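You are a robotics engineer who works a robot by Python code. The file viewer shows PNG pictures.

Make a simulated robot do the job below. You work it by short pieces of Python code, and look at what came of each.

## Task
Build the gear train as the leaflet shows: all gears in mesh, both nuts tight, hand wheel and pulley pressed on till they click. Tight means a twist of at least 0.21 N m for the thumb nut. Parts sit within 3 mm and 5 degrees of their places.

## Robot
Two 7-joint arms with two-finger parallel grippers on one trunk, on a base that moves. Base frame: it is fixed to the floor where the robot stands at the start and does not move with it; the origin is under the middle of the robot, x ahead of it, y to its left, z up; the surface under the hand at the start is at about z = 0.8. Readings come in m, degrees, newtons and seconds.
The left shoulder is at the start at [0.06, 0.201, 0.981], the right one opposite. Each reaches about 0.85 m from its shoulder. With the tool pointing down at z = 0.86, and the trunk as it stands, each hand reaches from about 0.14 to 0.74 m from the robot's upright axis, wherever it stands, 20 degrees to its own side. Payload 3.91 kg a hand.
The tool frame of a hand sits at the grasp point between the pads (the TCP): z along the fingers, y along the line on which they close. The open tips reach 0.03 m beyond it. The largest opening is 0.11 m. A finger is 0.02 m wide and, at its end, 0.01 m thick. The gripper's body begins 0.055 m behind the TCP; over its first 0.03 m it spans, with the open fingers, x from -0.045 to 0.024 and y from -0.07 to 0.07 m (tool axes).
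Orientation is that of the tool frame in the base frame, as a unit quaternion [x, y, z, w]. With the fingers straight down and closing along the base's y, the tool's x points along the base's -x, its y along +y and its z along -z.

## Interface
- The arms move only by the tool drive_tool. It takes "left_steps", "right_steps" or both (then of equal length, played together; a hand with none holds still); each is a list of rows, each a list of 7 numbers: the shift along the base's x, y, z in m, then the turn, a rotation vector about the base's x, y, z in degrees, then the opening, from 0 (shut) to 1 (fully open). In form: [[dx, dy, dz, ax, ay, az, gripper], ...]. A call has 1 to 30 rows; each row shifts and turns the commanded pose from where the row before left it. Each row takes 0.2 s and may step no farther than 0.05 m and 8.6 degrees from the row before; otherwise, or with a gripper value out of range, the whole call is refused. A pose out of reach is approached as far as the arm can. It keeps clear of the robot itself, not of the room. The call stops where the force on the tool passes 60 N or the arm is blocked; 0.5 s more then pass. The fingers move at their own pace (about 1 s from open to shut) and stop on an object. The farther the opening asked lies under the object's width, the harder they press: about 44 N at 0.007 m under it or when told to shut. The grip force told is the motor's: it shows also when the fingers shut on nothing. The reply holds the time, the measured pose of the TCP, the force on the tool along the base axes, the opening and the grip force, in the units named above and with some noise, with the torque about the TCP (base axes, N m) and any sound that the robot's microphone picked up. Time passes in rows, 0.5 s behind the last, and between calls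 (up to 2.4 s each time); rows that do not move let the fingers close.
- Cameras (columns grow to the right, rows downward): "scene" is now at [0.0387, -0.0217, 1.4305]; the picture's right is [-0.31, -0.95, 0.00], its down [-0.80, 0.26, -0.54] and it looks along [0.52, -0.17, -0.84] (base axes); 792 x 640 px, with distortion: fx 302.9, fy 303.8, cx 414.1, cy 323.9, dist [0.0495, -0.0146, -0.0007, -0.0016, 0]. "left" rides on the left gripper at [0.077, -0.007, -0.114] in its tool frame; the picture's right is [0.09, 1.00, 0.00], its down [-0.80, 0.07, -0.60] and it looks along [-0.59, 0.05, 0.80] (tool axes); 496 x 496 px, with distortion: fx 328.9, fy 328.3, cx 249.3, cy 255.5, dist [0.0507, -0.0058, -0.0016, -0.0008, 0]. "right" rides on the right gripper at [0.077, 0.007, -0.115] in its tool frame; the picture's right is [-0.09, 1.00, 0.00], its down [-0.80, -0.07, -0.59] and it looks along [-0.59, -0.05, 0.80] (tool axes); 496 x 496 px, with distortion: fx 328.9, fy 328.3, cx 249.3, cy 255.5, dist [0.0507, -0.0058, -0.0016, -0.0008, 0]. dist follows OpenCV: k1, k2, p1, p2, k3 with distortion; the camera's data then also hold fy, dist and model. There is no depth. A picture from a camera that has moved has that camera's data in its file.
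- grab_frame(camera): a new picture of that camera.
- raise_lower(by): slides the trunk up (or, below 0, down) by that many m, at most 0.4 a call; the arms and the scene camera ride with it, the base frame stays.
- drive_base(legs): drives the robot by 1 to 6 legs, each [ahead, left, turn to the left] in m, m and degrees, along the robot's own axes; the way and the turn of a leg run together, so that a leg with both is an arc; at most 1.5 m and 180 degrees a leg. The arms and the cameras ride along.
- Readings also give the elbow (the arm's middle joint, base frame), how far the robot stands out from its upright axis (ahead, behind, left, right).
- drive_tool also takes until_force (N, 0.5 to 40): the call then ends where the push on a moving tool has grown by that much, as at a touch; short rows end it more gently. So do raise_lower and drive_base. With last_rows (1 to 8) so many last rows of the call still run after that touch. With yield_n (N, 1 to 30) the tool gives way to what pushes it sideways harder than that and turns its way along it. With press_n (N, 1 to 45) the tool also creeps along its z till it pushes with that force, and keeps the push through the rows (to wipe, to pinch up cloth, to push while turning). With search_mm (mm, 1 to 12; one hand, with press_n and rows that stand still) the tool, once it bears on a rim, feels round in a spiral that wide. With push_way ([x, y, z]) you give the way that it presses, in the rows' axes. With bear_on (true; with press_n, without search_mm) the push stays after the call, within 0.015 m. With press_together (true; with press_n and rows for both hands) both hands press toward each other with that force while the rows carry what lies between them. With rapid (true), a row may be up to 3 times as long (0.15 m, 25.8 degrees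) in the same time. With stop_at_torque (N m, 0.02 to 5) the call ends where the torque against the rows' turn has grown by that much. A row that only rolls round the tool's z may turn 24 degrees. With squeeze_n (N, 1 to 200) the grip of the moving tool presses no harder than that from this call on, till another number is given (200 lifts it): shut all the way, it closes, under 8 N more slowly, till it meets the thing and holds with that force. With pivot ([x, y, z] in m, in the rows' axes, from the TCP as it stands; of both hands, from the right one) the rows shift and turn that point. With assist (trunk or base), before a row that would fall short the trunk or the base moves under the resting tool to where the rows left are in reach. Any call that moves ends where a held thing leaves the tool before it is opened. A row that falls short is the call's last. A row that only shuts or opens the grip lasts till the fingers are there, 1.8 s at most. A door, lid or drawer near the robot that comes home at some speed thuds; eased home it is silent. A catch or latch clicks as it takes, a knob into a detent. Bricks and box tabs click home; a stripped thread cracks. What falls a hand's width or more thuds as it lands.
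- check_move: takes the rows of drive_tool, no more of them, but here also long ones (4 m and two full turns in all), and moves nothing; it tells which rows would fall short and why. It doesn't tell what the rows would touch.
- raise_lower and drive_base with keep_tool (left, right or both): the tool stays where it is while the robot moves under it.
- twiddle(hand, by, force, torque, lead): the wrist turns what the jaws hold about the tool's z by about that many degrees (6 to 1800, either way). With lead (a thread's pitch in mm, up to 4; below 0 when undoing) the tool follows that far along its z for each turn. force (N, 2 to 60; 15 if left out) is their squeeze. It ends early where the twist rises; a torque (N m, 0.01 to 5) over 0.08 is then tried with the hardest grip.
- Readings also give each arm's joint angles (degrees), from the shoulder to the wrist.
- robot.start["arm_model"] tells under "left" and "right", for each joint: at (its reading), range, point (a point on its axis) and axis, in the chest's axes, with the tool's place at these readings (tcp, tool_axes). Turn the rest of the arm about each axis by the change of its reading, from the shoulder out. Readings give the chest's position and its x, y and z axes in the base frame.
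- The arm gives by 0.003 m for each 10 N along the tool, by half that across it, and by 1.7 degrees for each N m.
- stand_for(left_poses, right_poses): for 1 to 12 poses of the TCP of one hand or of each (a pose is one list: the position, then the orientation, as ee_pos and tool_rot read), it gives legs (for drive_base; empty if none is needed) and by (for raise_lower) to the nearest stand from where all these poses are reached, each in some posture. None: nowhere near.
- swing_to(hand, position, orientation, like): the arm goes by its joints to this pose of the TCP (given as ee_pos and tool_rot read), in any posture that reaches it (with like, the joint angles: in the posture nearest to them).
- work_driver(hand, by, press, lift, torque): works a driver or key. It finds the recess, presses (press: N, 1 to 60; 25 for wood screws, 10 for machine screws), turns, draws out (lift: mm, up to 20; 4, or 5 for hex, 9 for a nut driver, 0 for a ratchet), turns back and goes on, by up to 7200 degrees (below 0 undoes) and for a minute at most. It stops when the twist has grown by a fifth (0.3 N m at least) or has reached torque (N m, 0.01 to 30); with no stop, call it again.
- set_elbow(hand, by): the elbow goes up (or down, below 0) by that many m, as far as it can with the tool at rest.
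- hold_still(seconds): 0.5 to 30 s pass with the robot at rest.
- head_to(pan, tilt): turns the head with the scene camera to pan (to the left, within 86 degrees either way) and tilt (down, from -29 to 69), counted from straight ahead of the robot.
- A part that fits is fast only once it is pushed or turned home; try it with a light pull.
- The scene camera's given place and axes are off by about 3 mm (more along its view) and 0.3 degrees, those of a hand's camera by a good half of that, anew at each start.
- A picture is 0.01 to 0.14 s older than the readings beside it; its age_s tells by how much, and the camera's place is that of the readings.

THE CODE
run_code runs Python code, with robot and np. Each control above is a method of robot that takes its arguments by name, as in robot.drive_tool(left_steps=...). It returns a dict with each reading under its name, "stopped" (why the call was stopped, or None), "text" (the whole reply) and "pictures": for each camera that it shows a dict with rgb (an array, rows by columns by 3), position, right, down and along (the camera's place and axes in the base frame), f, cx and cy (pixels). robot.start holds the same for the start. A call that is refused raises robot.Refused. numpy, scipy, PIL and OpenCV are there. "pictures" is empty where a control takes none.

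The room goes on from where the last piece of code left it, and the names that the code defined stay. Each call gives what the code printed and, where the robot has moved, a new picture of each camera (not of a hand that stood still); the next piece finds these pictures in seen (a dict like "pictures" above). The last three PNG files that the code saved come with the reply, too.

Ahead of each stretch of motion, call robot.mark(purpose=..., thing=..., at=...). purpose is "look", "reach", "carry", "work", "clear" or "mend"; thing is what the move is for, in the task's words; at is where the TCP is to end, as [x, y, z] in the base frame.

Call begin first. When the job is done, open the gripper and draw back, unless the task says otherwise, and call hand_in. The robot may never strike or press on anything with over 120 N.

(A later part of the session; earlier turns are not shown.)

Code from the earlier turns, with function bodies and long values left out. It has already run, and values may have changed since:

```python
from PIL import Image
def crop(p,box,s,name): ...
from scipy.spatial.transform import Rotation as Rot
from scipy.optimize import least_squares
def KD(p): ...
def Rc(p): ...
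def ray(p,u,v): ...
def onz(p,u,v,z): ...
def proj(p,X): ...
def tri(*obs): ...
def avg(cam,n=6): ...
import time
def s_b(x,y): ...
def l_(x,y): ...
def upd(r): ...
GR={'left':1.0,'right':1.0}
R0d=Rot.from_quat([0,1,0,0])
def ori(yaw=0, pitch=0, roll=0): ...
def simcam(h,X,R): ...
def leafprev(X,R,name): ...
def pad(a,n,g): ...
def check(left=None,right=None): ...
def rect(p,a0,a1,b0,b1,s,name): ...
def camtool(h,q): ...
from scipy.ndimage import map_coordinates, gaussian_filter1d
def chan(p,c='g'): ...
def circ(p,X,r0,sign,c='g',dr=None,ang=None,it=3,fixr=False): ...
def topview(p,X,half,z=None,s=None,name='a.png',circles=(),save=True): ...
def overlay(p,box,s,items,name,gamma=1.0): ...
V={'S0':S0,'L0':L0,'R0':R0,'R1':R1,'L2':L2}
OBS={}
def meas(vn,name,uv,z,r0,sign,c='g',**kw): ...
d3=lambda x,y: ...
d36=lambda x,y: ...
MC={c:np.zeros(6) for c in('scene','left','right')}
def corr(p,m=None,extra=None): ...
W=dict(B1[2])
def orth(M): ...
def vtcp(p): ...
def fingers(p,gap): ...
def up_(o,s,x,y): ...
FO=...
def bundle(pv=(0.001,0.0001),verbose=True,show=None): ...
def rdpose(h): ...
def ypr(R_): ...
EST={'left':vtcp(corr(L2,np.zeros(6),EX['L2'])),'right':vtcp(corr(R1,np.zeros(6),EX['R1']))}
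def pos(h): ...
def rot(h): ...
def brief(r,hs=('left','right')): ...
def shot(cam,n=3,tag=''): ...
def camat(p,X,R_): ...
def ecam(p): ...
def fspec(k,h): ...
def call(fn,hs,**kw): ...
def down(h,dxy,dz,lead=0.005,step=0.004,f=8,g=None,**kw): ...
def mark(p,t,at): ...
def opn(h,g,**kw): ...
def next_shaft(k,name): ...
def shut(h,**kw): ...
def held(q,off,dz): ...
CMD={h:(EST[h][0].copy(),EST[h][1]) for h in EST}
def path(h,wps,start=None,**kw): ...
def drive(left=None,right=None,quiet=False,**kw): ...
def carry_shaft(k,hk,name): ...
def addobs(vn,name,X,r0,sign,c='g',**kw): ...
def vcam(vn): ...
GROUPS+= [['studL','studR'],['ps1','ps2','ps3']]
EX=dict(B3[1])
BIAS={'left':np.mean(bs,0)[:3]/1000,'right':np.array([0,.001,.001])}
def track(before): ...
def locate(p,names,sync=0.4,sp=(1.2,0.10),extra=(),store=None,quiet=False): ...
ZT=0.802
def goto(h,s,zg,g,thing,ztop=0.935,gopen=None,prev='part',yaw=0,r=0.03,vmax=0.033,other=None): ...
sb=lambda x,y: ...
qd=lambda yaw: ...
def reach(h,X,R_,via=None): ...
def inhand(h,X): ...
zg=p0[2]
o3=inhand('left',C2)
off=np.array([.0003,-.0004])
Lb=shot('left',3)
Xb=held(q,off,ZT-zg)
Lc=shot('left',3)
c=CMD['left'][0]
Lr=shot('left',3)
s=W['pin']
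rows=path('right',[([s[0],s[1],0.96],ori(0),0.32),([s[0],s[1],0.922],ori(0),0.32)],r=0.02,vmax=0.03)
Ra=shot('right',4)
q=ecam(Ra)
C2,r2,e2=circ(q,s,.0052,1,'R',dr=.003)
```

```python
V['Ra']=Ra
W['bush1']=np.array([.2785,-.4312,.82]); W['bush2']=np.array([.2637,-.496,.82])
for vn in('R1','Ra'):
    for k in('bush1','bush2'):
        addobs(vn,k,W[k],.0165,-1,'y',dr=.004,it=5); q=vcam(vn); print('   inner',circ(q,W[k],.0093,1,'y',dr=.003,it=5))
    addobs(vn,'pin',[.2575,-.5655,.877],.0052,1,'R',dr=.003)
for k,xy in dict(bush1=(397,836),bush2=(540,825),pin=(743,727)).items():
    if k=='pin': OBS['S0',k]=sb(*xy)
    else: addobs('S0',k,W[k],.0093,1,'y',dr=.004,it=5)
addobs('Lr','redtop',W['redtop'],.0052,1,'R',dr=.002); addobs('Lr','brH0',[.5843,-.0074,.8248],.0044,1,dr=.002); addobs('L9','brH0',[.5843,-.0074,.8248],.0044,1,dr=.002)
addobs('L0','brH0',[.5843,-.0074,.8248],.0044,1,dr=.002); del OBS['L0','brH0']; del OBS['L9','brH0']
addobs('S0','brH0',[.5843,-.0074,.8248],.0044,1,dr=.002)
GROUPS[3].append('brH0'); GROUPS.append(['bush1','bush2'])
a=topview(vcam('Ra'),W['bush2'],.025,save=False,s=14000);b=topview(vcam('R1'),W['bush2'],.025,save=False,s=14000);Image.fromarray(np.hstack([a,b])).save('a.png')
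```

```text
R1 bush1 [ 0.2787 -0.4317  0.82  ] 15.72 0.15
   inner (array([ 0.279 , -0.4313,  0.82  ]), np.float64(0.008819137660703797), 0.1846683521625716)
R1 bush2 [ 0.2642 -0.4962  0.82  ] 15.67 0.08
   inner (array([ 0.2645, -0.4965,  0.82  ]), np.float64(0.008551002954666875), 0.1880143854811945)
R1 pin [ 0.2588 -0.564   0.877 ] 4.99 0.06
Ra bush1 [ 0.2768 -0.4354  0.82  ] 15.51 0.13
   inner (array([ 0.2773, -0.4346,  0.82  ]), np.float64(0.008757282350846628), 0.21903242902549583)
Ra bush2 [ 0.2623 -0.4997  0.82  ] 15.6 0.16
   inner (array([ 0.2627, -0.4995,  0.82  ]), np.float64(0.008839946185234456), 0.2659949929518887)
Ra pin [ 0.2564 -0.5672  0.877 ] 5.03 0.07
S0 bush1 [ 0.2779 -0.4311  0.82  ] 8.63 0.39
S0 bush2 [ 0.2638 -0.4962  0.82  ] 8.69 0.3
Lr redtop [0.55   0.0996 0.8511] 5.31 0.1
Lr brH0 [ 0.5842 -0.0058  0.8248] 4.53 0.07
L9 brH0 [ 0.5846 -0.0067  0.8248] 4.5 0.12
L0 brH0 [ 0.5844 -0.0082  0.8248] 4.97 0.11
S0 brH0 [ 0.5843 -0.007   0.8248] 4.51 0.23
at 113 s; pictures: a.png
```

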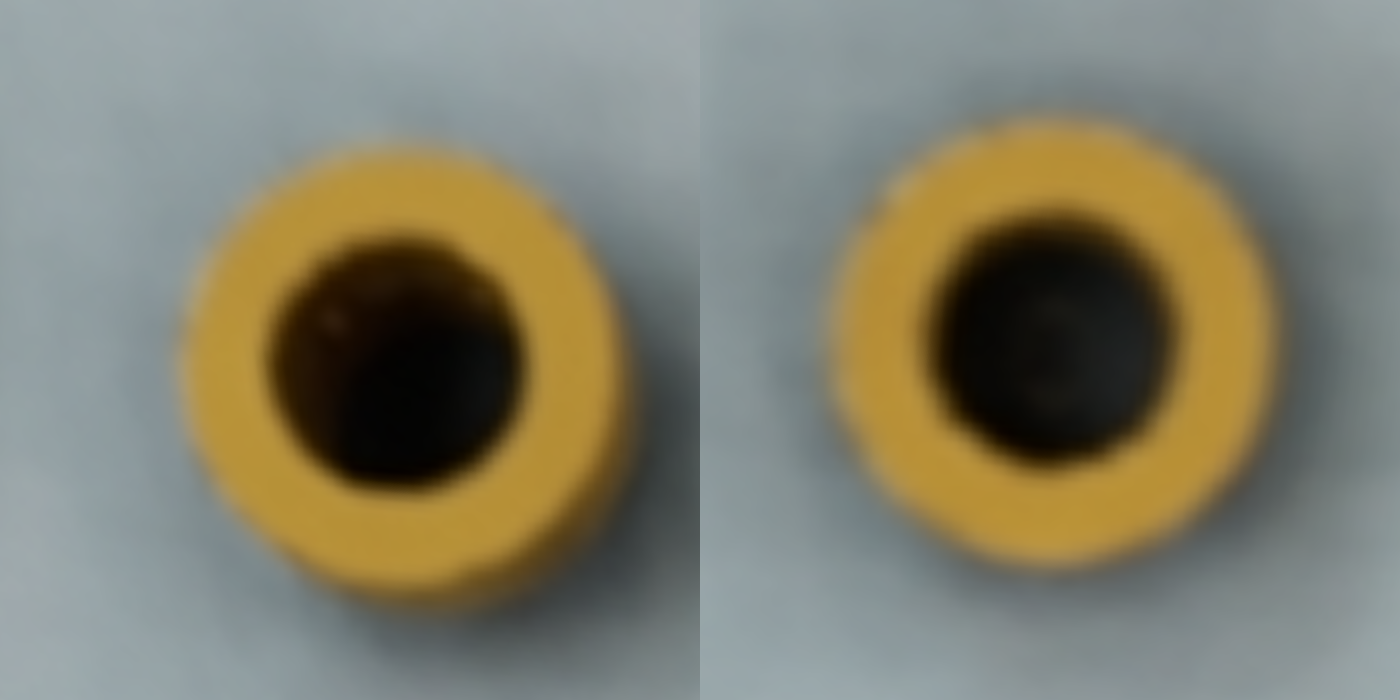

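```python
from scipy.sparse import lil_matrix
def bundle(pv=(1.0,0.08),show=None,nfev=40):
    names=sorted({n for _,n in OBS if sum(1 for a,b in OBS if b==n)>1}); keys=[k for k in OBS if k[1] in names]
    vs=sorted({v for v,n in keys}|{o[0] for o in FO}); cams=['scene','left','right']
    X0=np.array([W[n] if n in W else tri(*[(corr(V[v]),*OBS[v,n]) for v,m in OBS if m==n])[0] for n in names])
    vi=np.array([vs.index(v) for v,n in keys]); ni=np.array([names.index(n) for v,n in keys]); U=np.array([OBS[k] for k in keys])
    vc=np.array([cams.index(V[v]['cam']) for v in vs]); P0=np.array([V[v]['position'] for v in vs],float); M0=np.array([Rc(V[v]) for v in vs])
    INT=np.array([[V[v]['f'],V[v]['fy'],V[v]['cx'],V[v]['cy'],*V[v]['dist'][:4]] for v in vs]); sg=np.where(vc[vi]==0,.3,.18)[:,None]
    fv=np.array([vs.index(o[0]) for o in FO]); FU=np.array([o[4] for o in FO]); FA=np.array([o[1:4] for o in FO]); TP=[vtcp(V[o[0]]) for o in FO]; TX=np.array([t[0] for t in TP]); TR=np.array([t[1].as_matrix() for t in TP])
    def pj(Pp,M,X,I):
        c=np.einsum('nij,ni->nj',M,X-Pp); x=c[:,0]/c[:,2]; y=c[:,1]/c[:,2]; r2=x*x+y*y; k=1+I[:,4]*r2+I[:,5]*r2*r2
        return np.c_[I[:,0]*(x*k+2*I[:,6]*x*y+I[:,7]*(r2+2*x*x))+I[:,2],I[:,1]*(y*k+I[:,6]*(r2+2*y*y)+2*I[:,7]*x*y)+I[:,3]]
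    gi=[[names.index(n) for n in g if n in names] for g in GROUPS]; gi=[g for g in gi if len(g)>1]
    def f(x,split=False):
        fp=x[-3:]; x=x[:-3]; m=x[:18].reshape(3,6); ex=x[18:18+6*len(vs)].reshape(-1,6); X=X0+x[18+6*len(vs):].reshape(-1,3)/1000
        P1=P0+np.einsum('nij,nj->ni',M0,m[vc,:3])/1000; M1=M0@Rot.from_rotvec(np.radians(m[:,3:])).as_matrix()[vc]
        P2=P1+ex[:,:3]/1000; M2=Rot.from_rotvec(np.radians(ex[:,3:])).as_matrix()@M1
        e_=pj(P2[vi],M2[vi],X[ni],INT[vi])-U
        Q=TX+np.einsum('nij,nj->ni',TR,np.c_[FA[:,2]*(.01+fp[1]/1000),FA[:,1]*(FA[:,0]/2+fp[0]/1000),np.full(len(FA),.03+fp[2]/1000)])
        fe=(pj(P1[fv],M1[fv],Q,INT[fv])-FU).ravel()
        if split: return m,ex,X,e_,fp,fe
        return np.concatenate([(e_/sg).ravel(),fe/.4,fp/np.array([1,1,.5]),(m/np.array([[3,3,4,.3,.3,.3],[1.7,1.7,2.3,.17,.17,.17],[1.7,1.7,2.3,.17,.17,.17]])).ravel(),(ex/np.array([pv[0]]*3+[pv[1]]*3)).ravel()]+[(X[g,2]-X[g,2].mean())/1e-4 for g in gi])
    x0=np.r_[np.concatenate([MC[c] for c in cams]),np.concatenate([EX.get(v,np.zeros(6)) for v in vs]),np.zeros(3*len(names)+3)]
    s=least_squares(f,x0,loss='soft_l1',f_scale=2,x_scale='jac',max_nfev=nfev)
    m,ex,X,e_,fp,fe=f(s.x,True)
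    print('cost',round(s.cost,1),'finger',fp,'rms',np.sqrt((fe**2).mean())); print(np.round(m,2))
    print('bad:',[(k,np.round(a,1)) for k,a in zip(keys,e_) if np.abs(a).max()>.6])
    for n,x in zip(names,X):
        if show is None or n.startswith(show): print(n,x)
    return dict(zip(cams,m)),dict(zip(vs,ex)),dict(zip(names,X))
t=time.time(); B4=bundle(); print(time.time()-t); print({k:np.round(v,2) for k,v in B4[1].items() if k[0]=='R'})
```

```text
cost 56.0 finger [ 0.9195 -0.3537 -0.0048] rms 0.27267941349251124
[[ 1.91 -1.26 -1.66 -0.5   0.04 -0.01]
 [ 0.95  1.34  0.91 -0.02 -0.14 -0.01]
 [-0.35 -2.08 -0.54 -0.01  0.06  0.03]]
bad: [(('S0', 'scrFR'), array([ 0.5, -0.7]))]
blue [0.3454 0.2324 0.827 ]
brH0 [ 0.5858 -0.0068  0.823 ]
brH1 [ 0.5837 -0.0726  0.823 ]
brH2 [ 0.582  -0.1288  0.8231]
brH3 [ 0.5804 -0.185   0.823 ]
brH4 [ 0.5786 -0.2412  0.823 ]
brH5 [ 0.5765 -0.3068  0.823 ]
bush1 [ 0.2794 -0.4329  0.8172]
bush2 [ 0.2648 -0.498   0.8172]
green [ 0.4558 -0.4908  0.8256]
hole1 [ 0.3791 -0.0661  0.8205]
hole2 [ 0.3773 -0.1224  0.8205]
hole3 [ 0.3756 -0.1786  0.8205]
hole4 [ 0.3738 -0.2349  0.8205]
nut1 [ 0.4582 -0.1155  0.8169]
nut2 [0.7343 0.1435 0.8169]
pin [ 0.2594 -0.5664  0.8735]
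ps1 [ 0.3797 -0.0656  0.8701]
ps2 [ 0.378  -0.122   0.8701]
ps3 [ 0.3757 -0.1785  0.8701]
redtop [0.5516 0.0985 0.8491]
scrFL [0.4245 0.0161 0.8233]
scrFR [ 0.4142 -0.3199  0.8232]
scrNL [0.3385 0.0187 0.8232]
scrNR [ 0.3283 -0.3172  0.8232]
sh1 [ 0.5136 -0.0797  0.8695]
sh2 [ 0.5121 -0.1297  0.8695]
sh3 [ 0.5106 -0.1797  0.8694]
sh4 [ 0.5089 -0.2295  0.8695]
studL [ 0.381  -0.0004  0.8864]
studR [ 0.3716 -0.3005  0.8864]
white1 [0.3591 0.1056 0.8131]
6.5282087326049805
{'R0': array([-0.33,  0.99,  2.6 , -0.01, -0.02,  0.03]), 'R1': array([ 1.  ,  0.32,  0.04,  0.04, -0.04, -0.04]), 'Ra': array([0.24, 1.14, 0.87, 0.02, 0.  , 0.05])}
at 113 s; pictures: none, as the robot has not moved
```

```python
def adopt(B,cur):
    global EX
    old={h:EST[h][0].copy() for h in EST}
    MC.update(B[0]); W.update(B[2]); EX=dict(B[1]); bs={'left':[],'right':[]}
    for vn,p in V.items():
        if p['cam']!='scene' and vn in EX:
            p['est']=vtcp(corr(p,np.zeros(6),EX[vn])); p.pop('est0',None)
            if 'rd' in p: bs[p['cam']].append(p['est'][0]-p['rd'][0])
    for h in bs:
        if bs[h]: BIAS[h]=np.sum(bs[h],0)/(len(bs[h])+1)
    for h,vn in cur.items():
        EST[h]=V[vn]['est']; CMD[h]=(CMD[h][0]+EST[h][0]-old[h],CMD[h][1])
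    for k in(1,2,3,4): W['shp%d'%k]=np.array([*W['hole%d'%k][:2],W['sh1'][2]])
    print('bias',BIAS,'est',{h:(EST[h][0],CMD[h][0]) for h in EST})
adopt(B4,{'left':'Lr','right':'Ra'}); ZT=0.8003; ZP=0.8205
CMD['right']=(pos('right'),ori(0))
s=W['pin']; d=s-pos('right'); print(d); c=CMD['right'][0]
r=drive(right=path('right',[([c[0]+d[0],c[1]+d[1],0.908],ori(0)),([c[0]+d[0],c[1]+d[1],0.879],ori(0))],r=0.005,vmax=0.014))
Rb=shot('right',4); q=ecam(Rb)
C2,r2,e2=circ(q,s,.0052,1,'R',dr=.002); print(C2,r2,e2,(C2-pos('right'))*1000)
overlay(q,(130,100,370,300),5,[(C2,r2),(C2,.0085),([C2[0],C2[1],.8125],.0153),([C2[0],C2[1],.8125],.0085)],'a.png',1.0);
```

```text
bias {'left': array([-0.0002,  0.0001,  0.0013]), 'right': array([0.0005, 0.001 , 0.0004])} est {'left': (array([0.5513, 0.0965, 0.9389]), array([0.5512, 0.0972, 0.9386])), 'right': (array([ 0.2589, -0.5658,  0.9234]), array([ 0.2597, -0.5631,  0.922 ]))}
[ 0.0005 -0.0006 -0.05  ]
   cmd [  0.5  -0.6 -44.4] read [  0.6   0.  -44.3] est [ 0.2593 -0.5663  0.8789] [ 0.29 -0.09 -0.5 ] CMD [ 0.2594 -0.5664  0.879 ] [0. 0. 0.]
right t 114.4 pos [0.2585, -0.5679, 0.8783] ypr [ 0.34 -0.11 -0.57] F [0.0, -0.1, -0.5] M [0.01, -0.01, 0.05] gap 0.0358 gf 0.2
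   cam-tcp [ 0.2588 -0.5681  0.878 ] [ 0.27 -0.25 -0.63] | minus est [-0.5 -1.8 -0.9] | minus read [ 0.3 -0.2 -0.3]
[ 0.2586 -0.5657  0.8735] 0.005195532253371766 0.11771802336784327 [-0.7446  0.5611 -5.4889]
at 114 s; pictures: scene, right, a.png
```

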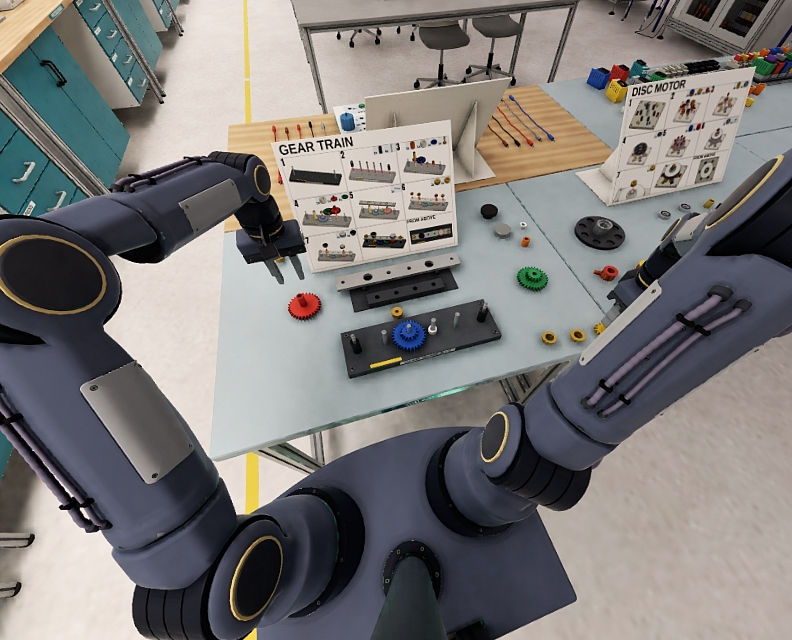

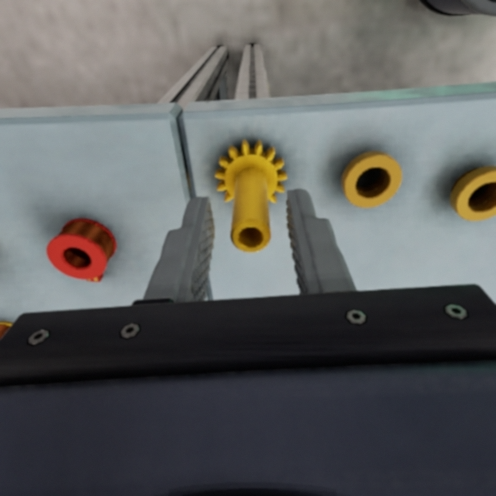

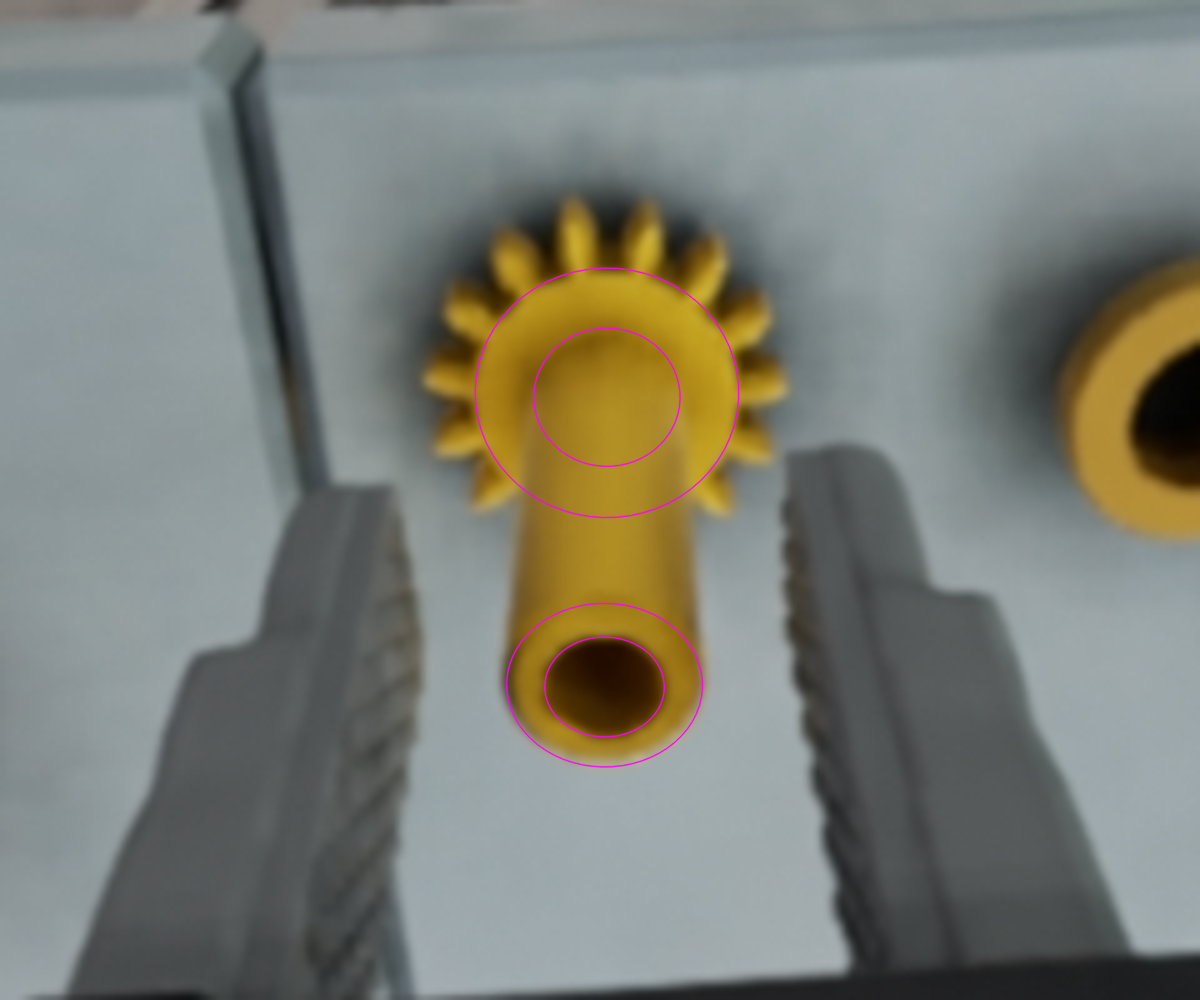

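```python
CMD['right']=(CMD['right'][0],Rot.from_euler('ZYX',[.2,-.1,-.4],degrees=True)*R0d)
drive(right=[[0,0.0003,0,0,0,0,0.24],[0,0,0,0,0,0,0]]); p0=pos('right'); zg=p0[2]
def phase(q,C,N,r0,r1,ranges,c,plot=None):
    I=chan(q,c); out=[]; acc=0; ims=[]
    for a0,a1 in ranges:
        n=max(1,int(round((a1-a0)*N/360))); mid=(a0+a1)/2; th=np.radians(mid+(np.arange(n*24)+.5-n*12)*360/N/24); rs=np.linspace(r0,r1,7)
        Q=np.array(C)+np.c_[np.cos(th),np.sin(th),0*th][:,None,:]*rs[None,:,None]; uv=proj(q,Q.reshape(-1,3))
        v=map_coordinates(I,[uv[:,1],uv[:,0]],order=1,mode='nearest').reshape(len(th),-1).mean(1)
        v=v-np.polyval(np.polyfit(th-th.mean(),v,1 if n>2 else 0),th-th.mean())
        z=(v*np.exp(1j*N*th)).mean(); acc+=z; out.append((round(np.degrees(np.angle(z))/N%(360/N),2),round(abs(z),1)))
    return np.degrees(np.angle(acc))/N%(360/N),out
def teeth(C,N,ph,r0,r1):
    return [np.array(C)+np.outer([r0,r1],[np.cos(a),np.sin(a),0]) for a in np.radians(ph+np.arange(N)*360/N)]
Rc_=shot('right',4); q=ecam(Rc_)
Ct,r2,e2=circ(q,[p0[0],p0[1],.8735],.0052,1,'R',dr=.002); print('top',inhand('right',Ct)*1000,r2,e2)
Cg,r3,e3=circ(q,[p0[0],p0[1],.8125],.0153,-1,'R',dr=.0015,ang=range(110,251,3),fixr=True); print('gear',inhand('right',Cg)*1000,r3,e3)
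php,o=phase(q,Cg,15,.0162,.0185,[(108,180),(144,216),(180,252)],'y'); print(php,o, 'hand yaw',ypr(rot('right')))
overlay(q,(170,120,330,280),6,[(Ct,r2),(Cg,.0153)]+teeth(Cg,15,php,.0153,.0212),'a.png',1.0)
ql=vcam('Lk'); Cb=np.array([*W['hole2'][:2],ZP+.012]); Cb2,r_,e_=circ(ql,Cb,.0338,-1,'b',dr=.0015,ang=range(110,251,2)); print(Cb2,r_,e_)
phb,o=phase(ql,Cb2,30,.035,.037,[(144,180),(162,198),(180,216),(-24,24)],'b'); print(phb,o)
Cs=np.array([*Cb2[:2],ZP+.025]); phs,o=phase(ql,Cs,15,.0162,.0185,[(132,228)],'b'); print(phs,o)
overlay(ql,(160,100,340,280),6,[(Cb2,.0338),(Cs,.0153)]+teeth(Cb2,30,phb,.034,.04)+teeth(Cs,15,phs,.0153,.0212),'b.png',0.8);
```

```text
cmd [0.  0.3 0. ] read [0.6 0.9 0.1] est [ 0.2599 -0.5654  0.879 ] [ 0.29  0.02 -0.39] CMD [ 0.2594 -0.5661  0.879 ] [ 0.2 -0.1 -0.4]
right t 115.3 pos [0.2591, -0.567, 0.8784] ypr [ 0.34  0.   -0.46] F [-0.5, -0.4, 0.0] M [0.01, -0.02, 0.0] gap 0.0169 gf 43.9
   cam-tcp [ 0.2609 -0.5675  0.877 ] [ 0.21 -0.09 -0.46] | minus est [ 1.  -2.1 -2.1] | minus read [ 1.8 -0.5 -1.4]
top [ 0.2853  0.8742 -5.5345] 0.006379784324065266 0.3430371856341813
gear [ -0.7891   0.0983 -66.5415] 0.0153 0.12698162199334134
17.179964664929013 [(np.float64(17.88), np.float64(19.6)), (np.float64(16.9), np.float64(21.1)), (np.float64(16.81), np.float64(20.8))] hand yaw [ 0.29  0.02 -0.39]
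[ 0.3787 -0.1216  0.8325] 0.03469419006196695 0.1061758189224861
0.21094021958689216 [(np.float64(0.41), np.float64(19.6)), (np.float64(0.07), np.float64(21.1)), (np.float64(11.76), np.float64(21.6)), (np.float64(0.56), np.float64(24.5))]
16.92831948810517 [(np.float64(16.93), np.float64(14.3))]
at 115 s; pictures: scene, right, a.png, b.png
```

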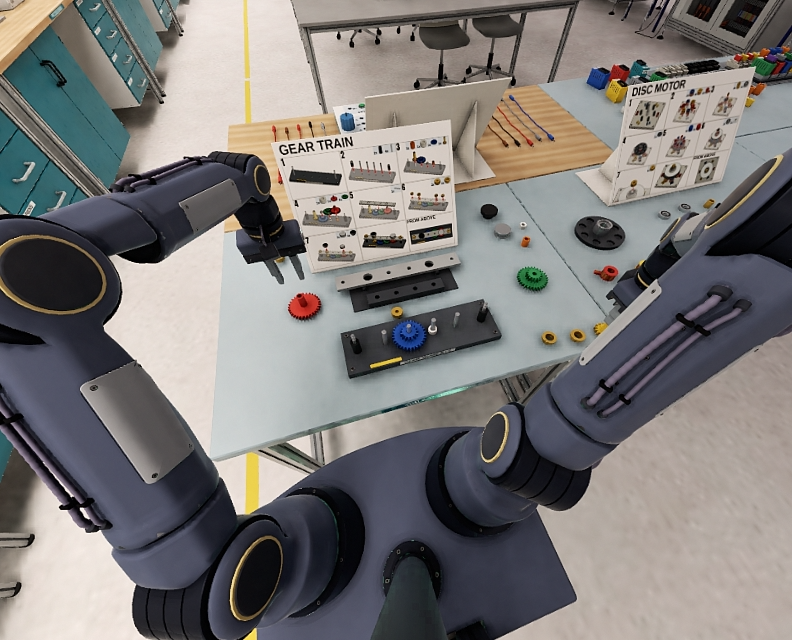

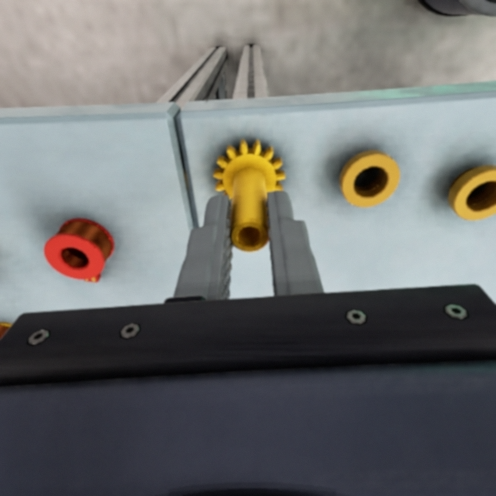

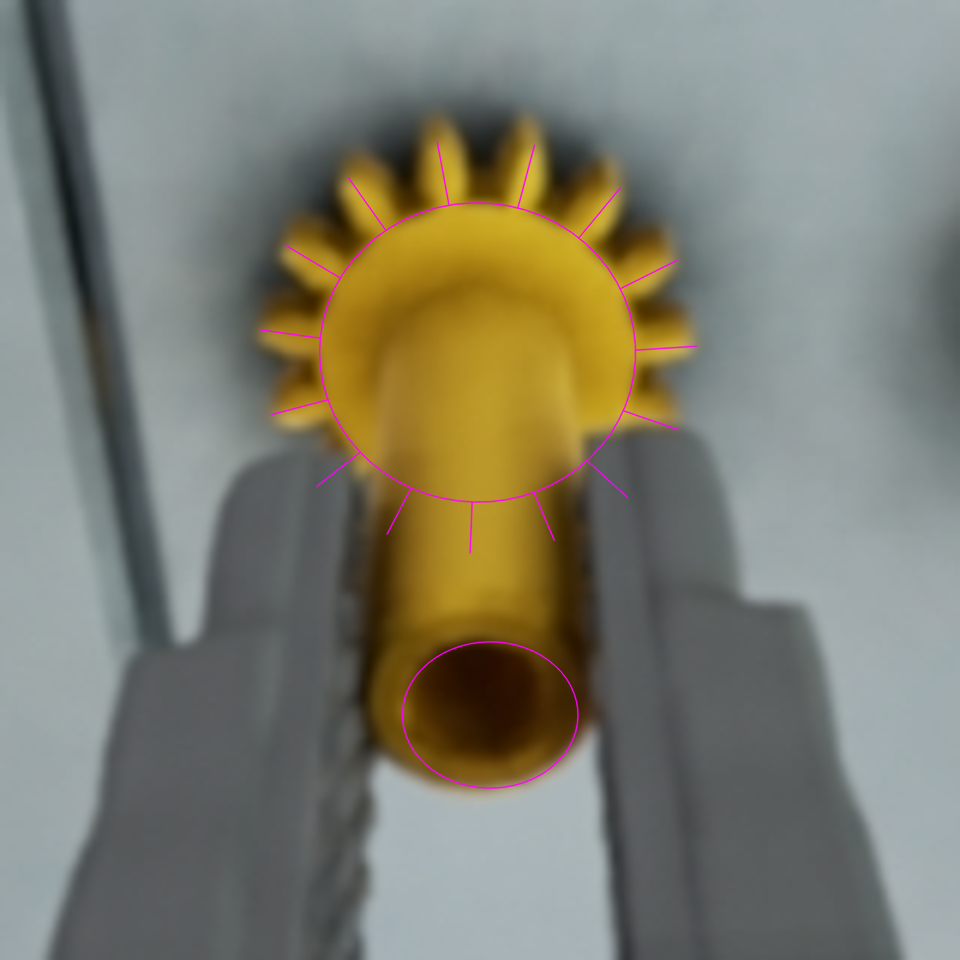

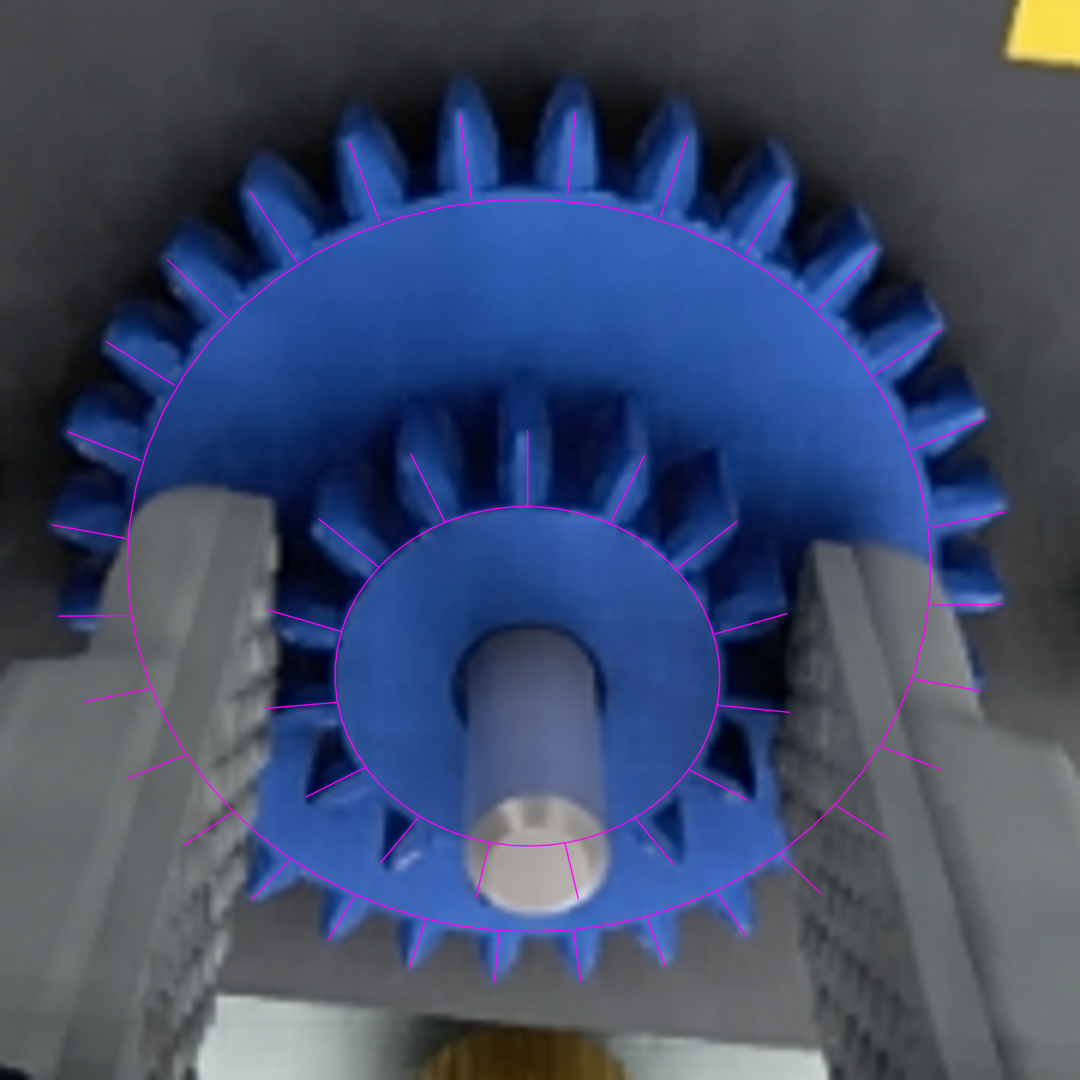

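```python
off=np.array([-.0009,0.0]); s=W['hole1']; c=CMD['right'][0]; yaw=7.5
mark('carry','yellow pinion',[s[0],s[1],.899])
rows=path('right',[([c[0],c[1],0.97],ori(0)),([s[0]-off[0],s[1],0.988],ori(yaw)),([s[0]-off[0],s[1],0.958],ori(yaw))],r=0.04,vmax=0.036)
check(None,rows); r=drive(right=rows)
Rd=shot('right',4); q=locate(Rd,['scrFL','scrNL','shp2','shp3','shp4'],store='Rd')
Xb=held(q,off,ZT-zg); Cg=held(q,off,.8125-zg)
Cg2,r3,e3=circ(q,Cg,.0153,-1,'R',dr=.0012,ang=range(115,256,3),fixr=True); print('gear',inhand('right',Cg2)*1000,e3)
php,o=phase(q,Cg,15,.0162,.0185,[(150,222)],'y'); Cb=np.array([*W['hole2'][:2],ZP+.012]); phb2,o2=phase(q,Cb,30,.035,.037,[(120,168),(168,216),(216,264)],'b'); print(php,phb2,o2)
overlay(q,(0,30,496,290),3,[([*W['hole%d'%k]],.005) for k in(1,)]+[(W['shp%d'%k],.005) for k in(1,2,3,4)]+[(Cg,.0153),(Cb,.0338),(W['studL'],.003)]+teeth(Cb,30,phb,.034,.04),'a.png',0.7); print((s-Xb)*1000)
```

```text
20 rows: every row is in reach
   cmd [120.6 500.   79. ] read [120.  501.3  80.4] est [ 0.3797 -0.0645  0.9593] [ 7.21 -0.22 -0.  ] CMD [ 0.38   -0.0661  0.958 ] [7.5 0.  0. ]
right t 120.4 pos [0.3791, -0.0657, 0.9588] ypr [ 7.22 -0.23 -0.01] F [-0.1, 0.2, 0.1] M [0.04, 0.02, 0.0] gap 0.0169 gf 43.6
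   cam-tcp [ 0.3799 -0.0663  0.9573] [ 7.1  -0.19  0.07] | minus est [ 0.3 -1.8 -1.9] | minus read [ 0.8 -0.6 -1.5]
     scrFL r1.98 f0.06 [ 0.03 -0.03] | scrNL r2.25 f0.05 [0.19 0.19] | shp2 r5.18 f0.09 [-1.33 -1.05] | shp3 r5.16 f0.09 [0.35 0.45]
    pose corr [ 0.   -1.41 -0.13  0.05 -0.01  0.01] -> [ 0.3797 -0.066   0.9591] [ 7.22 -0.24  0.05]
gear [ -0.8356  -0.0029 -66.5406] 0.15825612421670274
23.35822870234418 11.647046223952795 [(np.float64(11.63), np.float64(16.2)), (np.float64(11.35), np.float64(16.8)), (np.float64(11.95), np.float64(17.1))]
[ -0.0232  -0.1645 -59.8486]
at 120 s; pictures: scene, right, a.png
```

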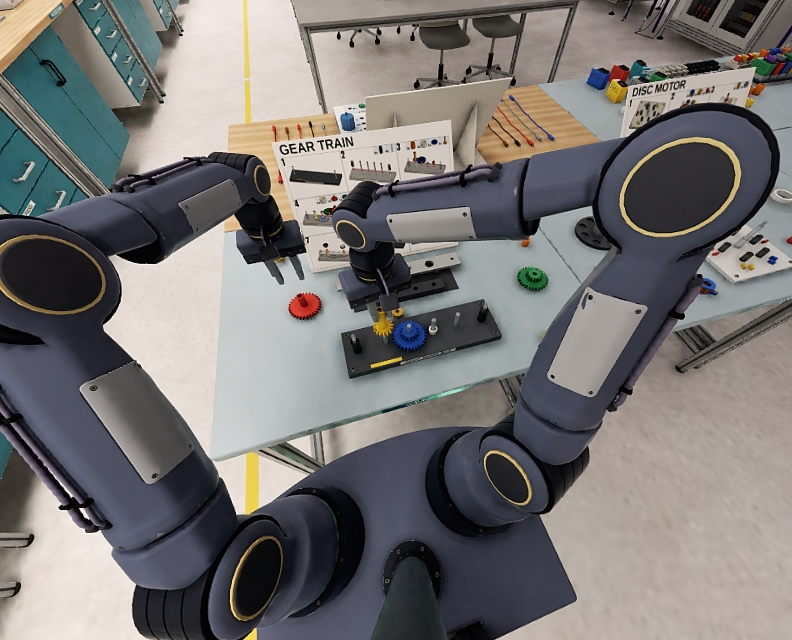

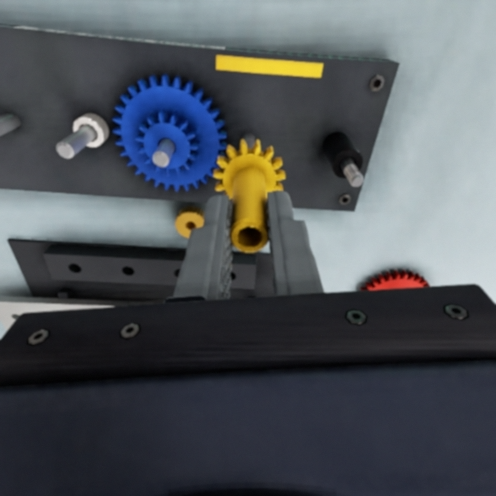

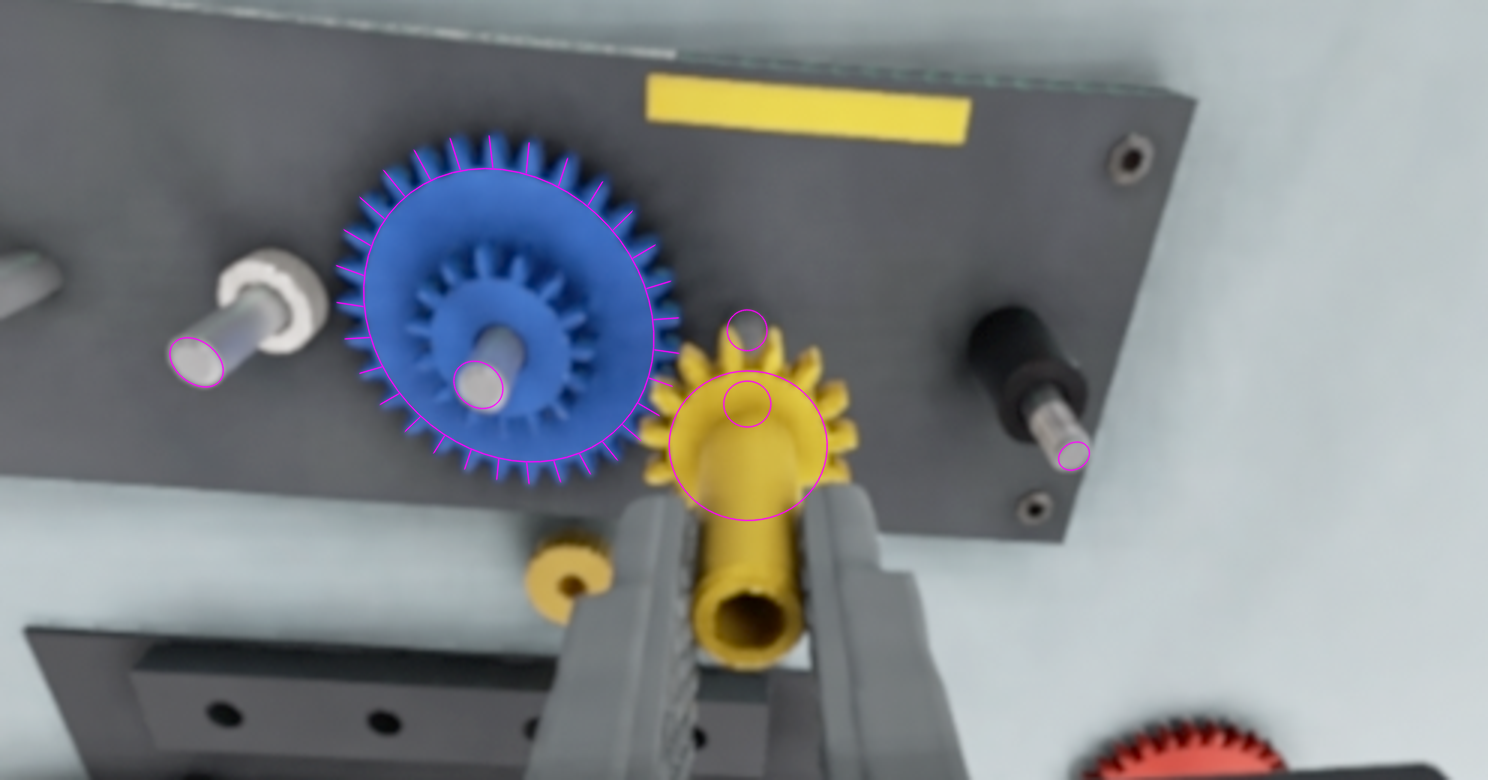

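```python
def down(h,dxy,dz,lead=0.005,step=0.005,f=8,g=None,dyaw=0,**kw):
    g=GR[h] if g is None else g
    rows=[[dxy[0]/2,dxy[1]/2,-lead/2,0,0,dyaw/2,g]]*2 if lead else []
    n=int(np.ceil((dz-lead)/step)); rows+=[[0,0,-(dz-lead)/n,0,0,0,g]]*n
    rows=[[float(x) for x in a] for a in rows]; R_=CMD[h][1]
    r=drive(**{h:rows},until_force=f,**kw); CMD[h]=(CMD[h][0],Rot.from_euler('z',dyaw,degrees=True)*R_); return r
del OBS['Rd','shp2']
r=down('right',[.0002,0.0],0.068,dyaw=1.2)
print('expected z',zg+ZP-ZT)
Re=shot('right',3); crop(Re,(60,60,400,290),4,'a.png')
```

```text
cmd [  0.2   0.  -68. ] read [  1.6   0.6 -59.9] est [ 0.3812 -0.0645  0.8993] [8.72 0.34 0.05] CMD [ 0.38   -0.0661  0.8993] [8.72 0.34 0.05]
STOPPED: stopped in row 15 (right hand): the force on the tool changed by as much as was asked; the commanded pose now lies on the row's line, as far along as the tool got
right t 124.0 pos [0.3807, -0.0651, 0.8989] ypr [8.72 0.34 0.03] F [-2.0, 0.2, -0.8] M [0.02, 0.1, 0.04] gap 0.0169 gf 44.1
  | stopped in row 15 (right hand): the force on the tool changed by as much as was asked; the commanded pose now lies on the row's line, as far along as the tool got
expected z 0.8992403778243543
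   cam-tcp [ 0.3802 -0.0666  0.8978] [8.63 0.29 0.04] | minus est [-1.  -2.  -1.5] | minus read [-0.5 -1.5 -1.1]
at 124 s; pictures: scene, right, a.png
```

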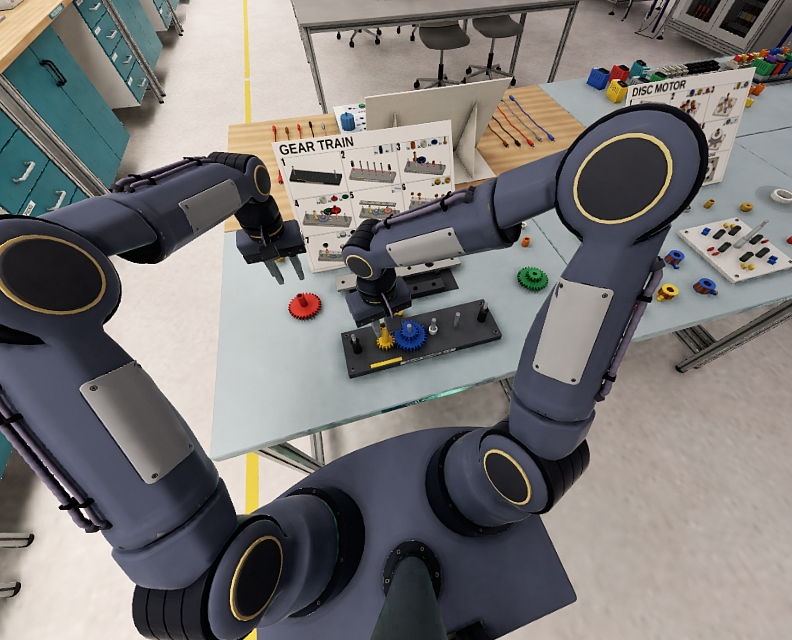

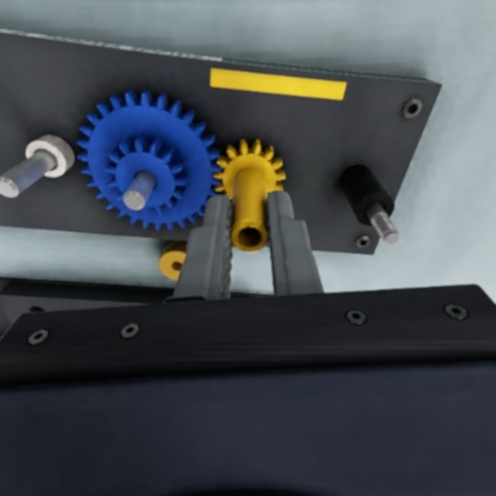

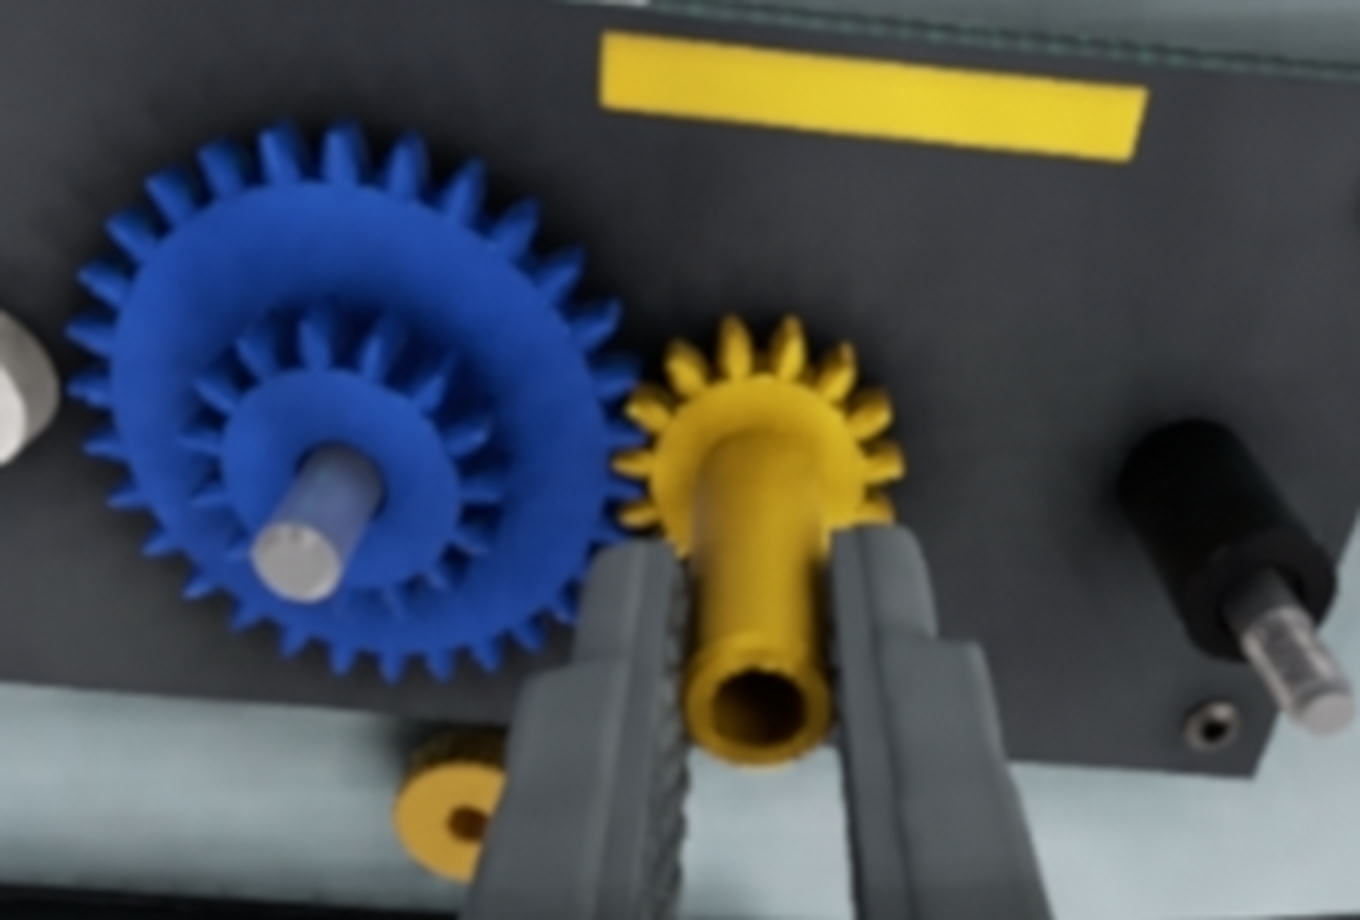

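```python
q=locate(Re,['scrFL','scrNL','studL'],sync=0,store='Re')
a=onz(vcam('S0'),*sb(284,343),.8263); b=onz(vcam('R0'),*d3(148,692),.8263); print(a,b)
s=W['orange']=(a+b)/2
CMD['right']=(CMD['right'][0],ori(8.7))
r=goto('right',s,0.875,0.32,'orange spacer',ztop=0.945,gopen=0.27,prev='yellow pinion',vmax=0.038)
Ra=shot('right',4); q=ecam(Ra)
C2,r2,e2=circ(q,s,.0052,1,'R',dr=.003); print(C2,r2,e2,(C2-pos('right'))*1000)
overlay(q,(110,100,400,300),5,[(C2,r2),(C2,.01),([C2[0],C2[1],ZT],.01)],'a.png',0.8);
```

```text
rejected studL 2.37 0.03
     scrFL r1.99 f0.09 [-0.08  0.05] | scrNL r2.30 f0.04 [ 0.02 -0.06]
    pose corr [-0.69 -1.41 -0.04 -0.01  0.   -0.  ] -> [ 0.3805 -0.0659  0.8992] [8.71 0.35 0.04]
[ 0.581  -0.5379  0.8263] [ 0.579  -0.5359  0.8263]
   cmd [ 200.  -470.8  -24.3] read [ 199.8 -471.3  -24.4] est [ 0.5805 -0.5364  0.8748] [-0.  0.  0.] CMD [ 0.58   -0.5369  0.875 ] [0. 0. 0.]
right t 129.7 pos [0.5801, -0.5371, 0.8744] ypr [0. 0. 0.] F [0.8, 1.0, 0.6] M [0.04, -0.02, -0.01] gap 0.0348 gf 0.0
   cam-tcp [ 0.5797 -0.5377  0.8759] [-0.17  0.01 -0.06] | minus est [-0.8 -1.3  1.1] | minus read [-0.4 -0.6  1.5]
[ 0.5801 -0.5361  0.8263] 0.005481476753052693 0.257315589974838 [ -0.3745   0.3504 -48.5001]
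at 130 s; pictures: scene, right, a.png
```

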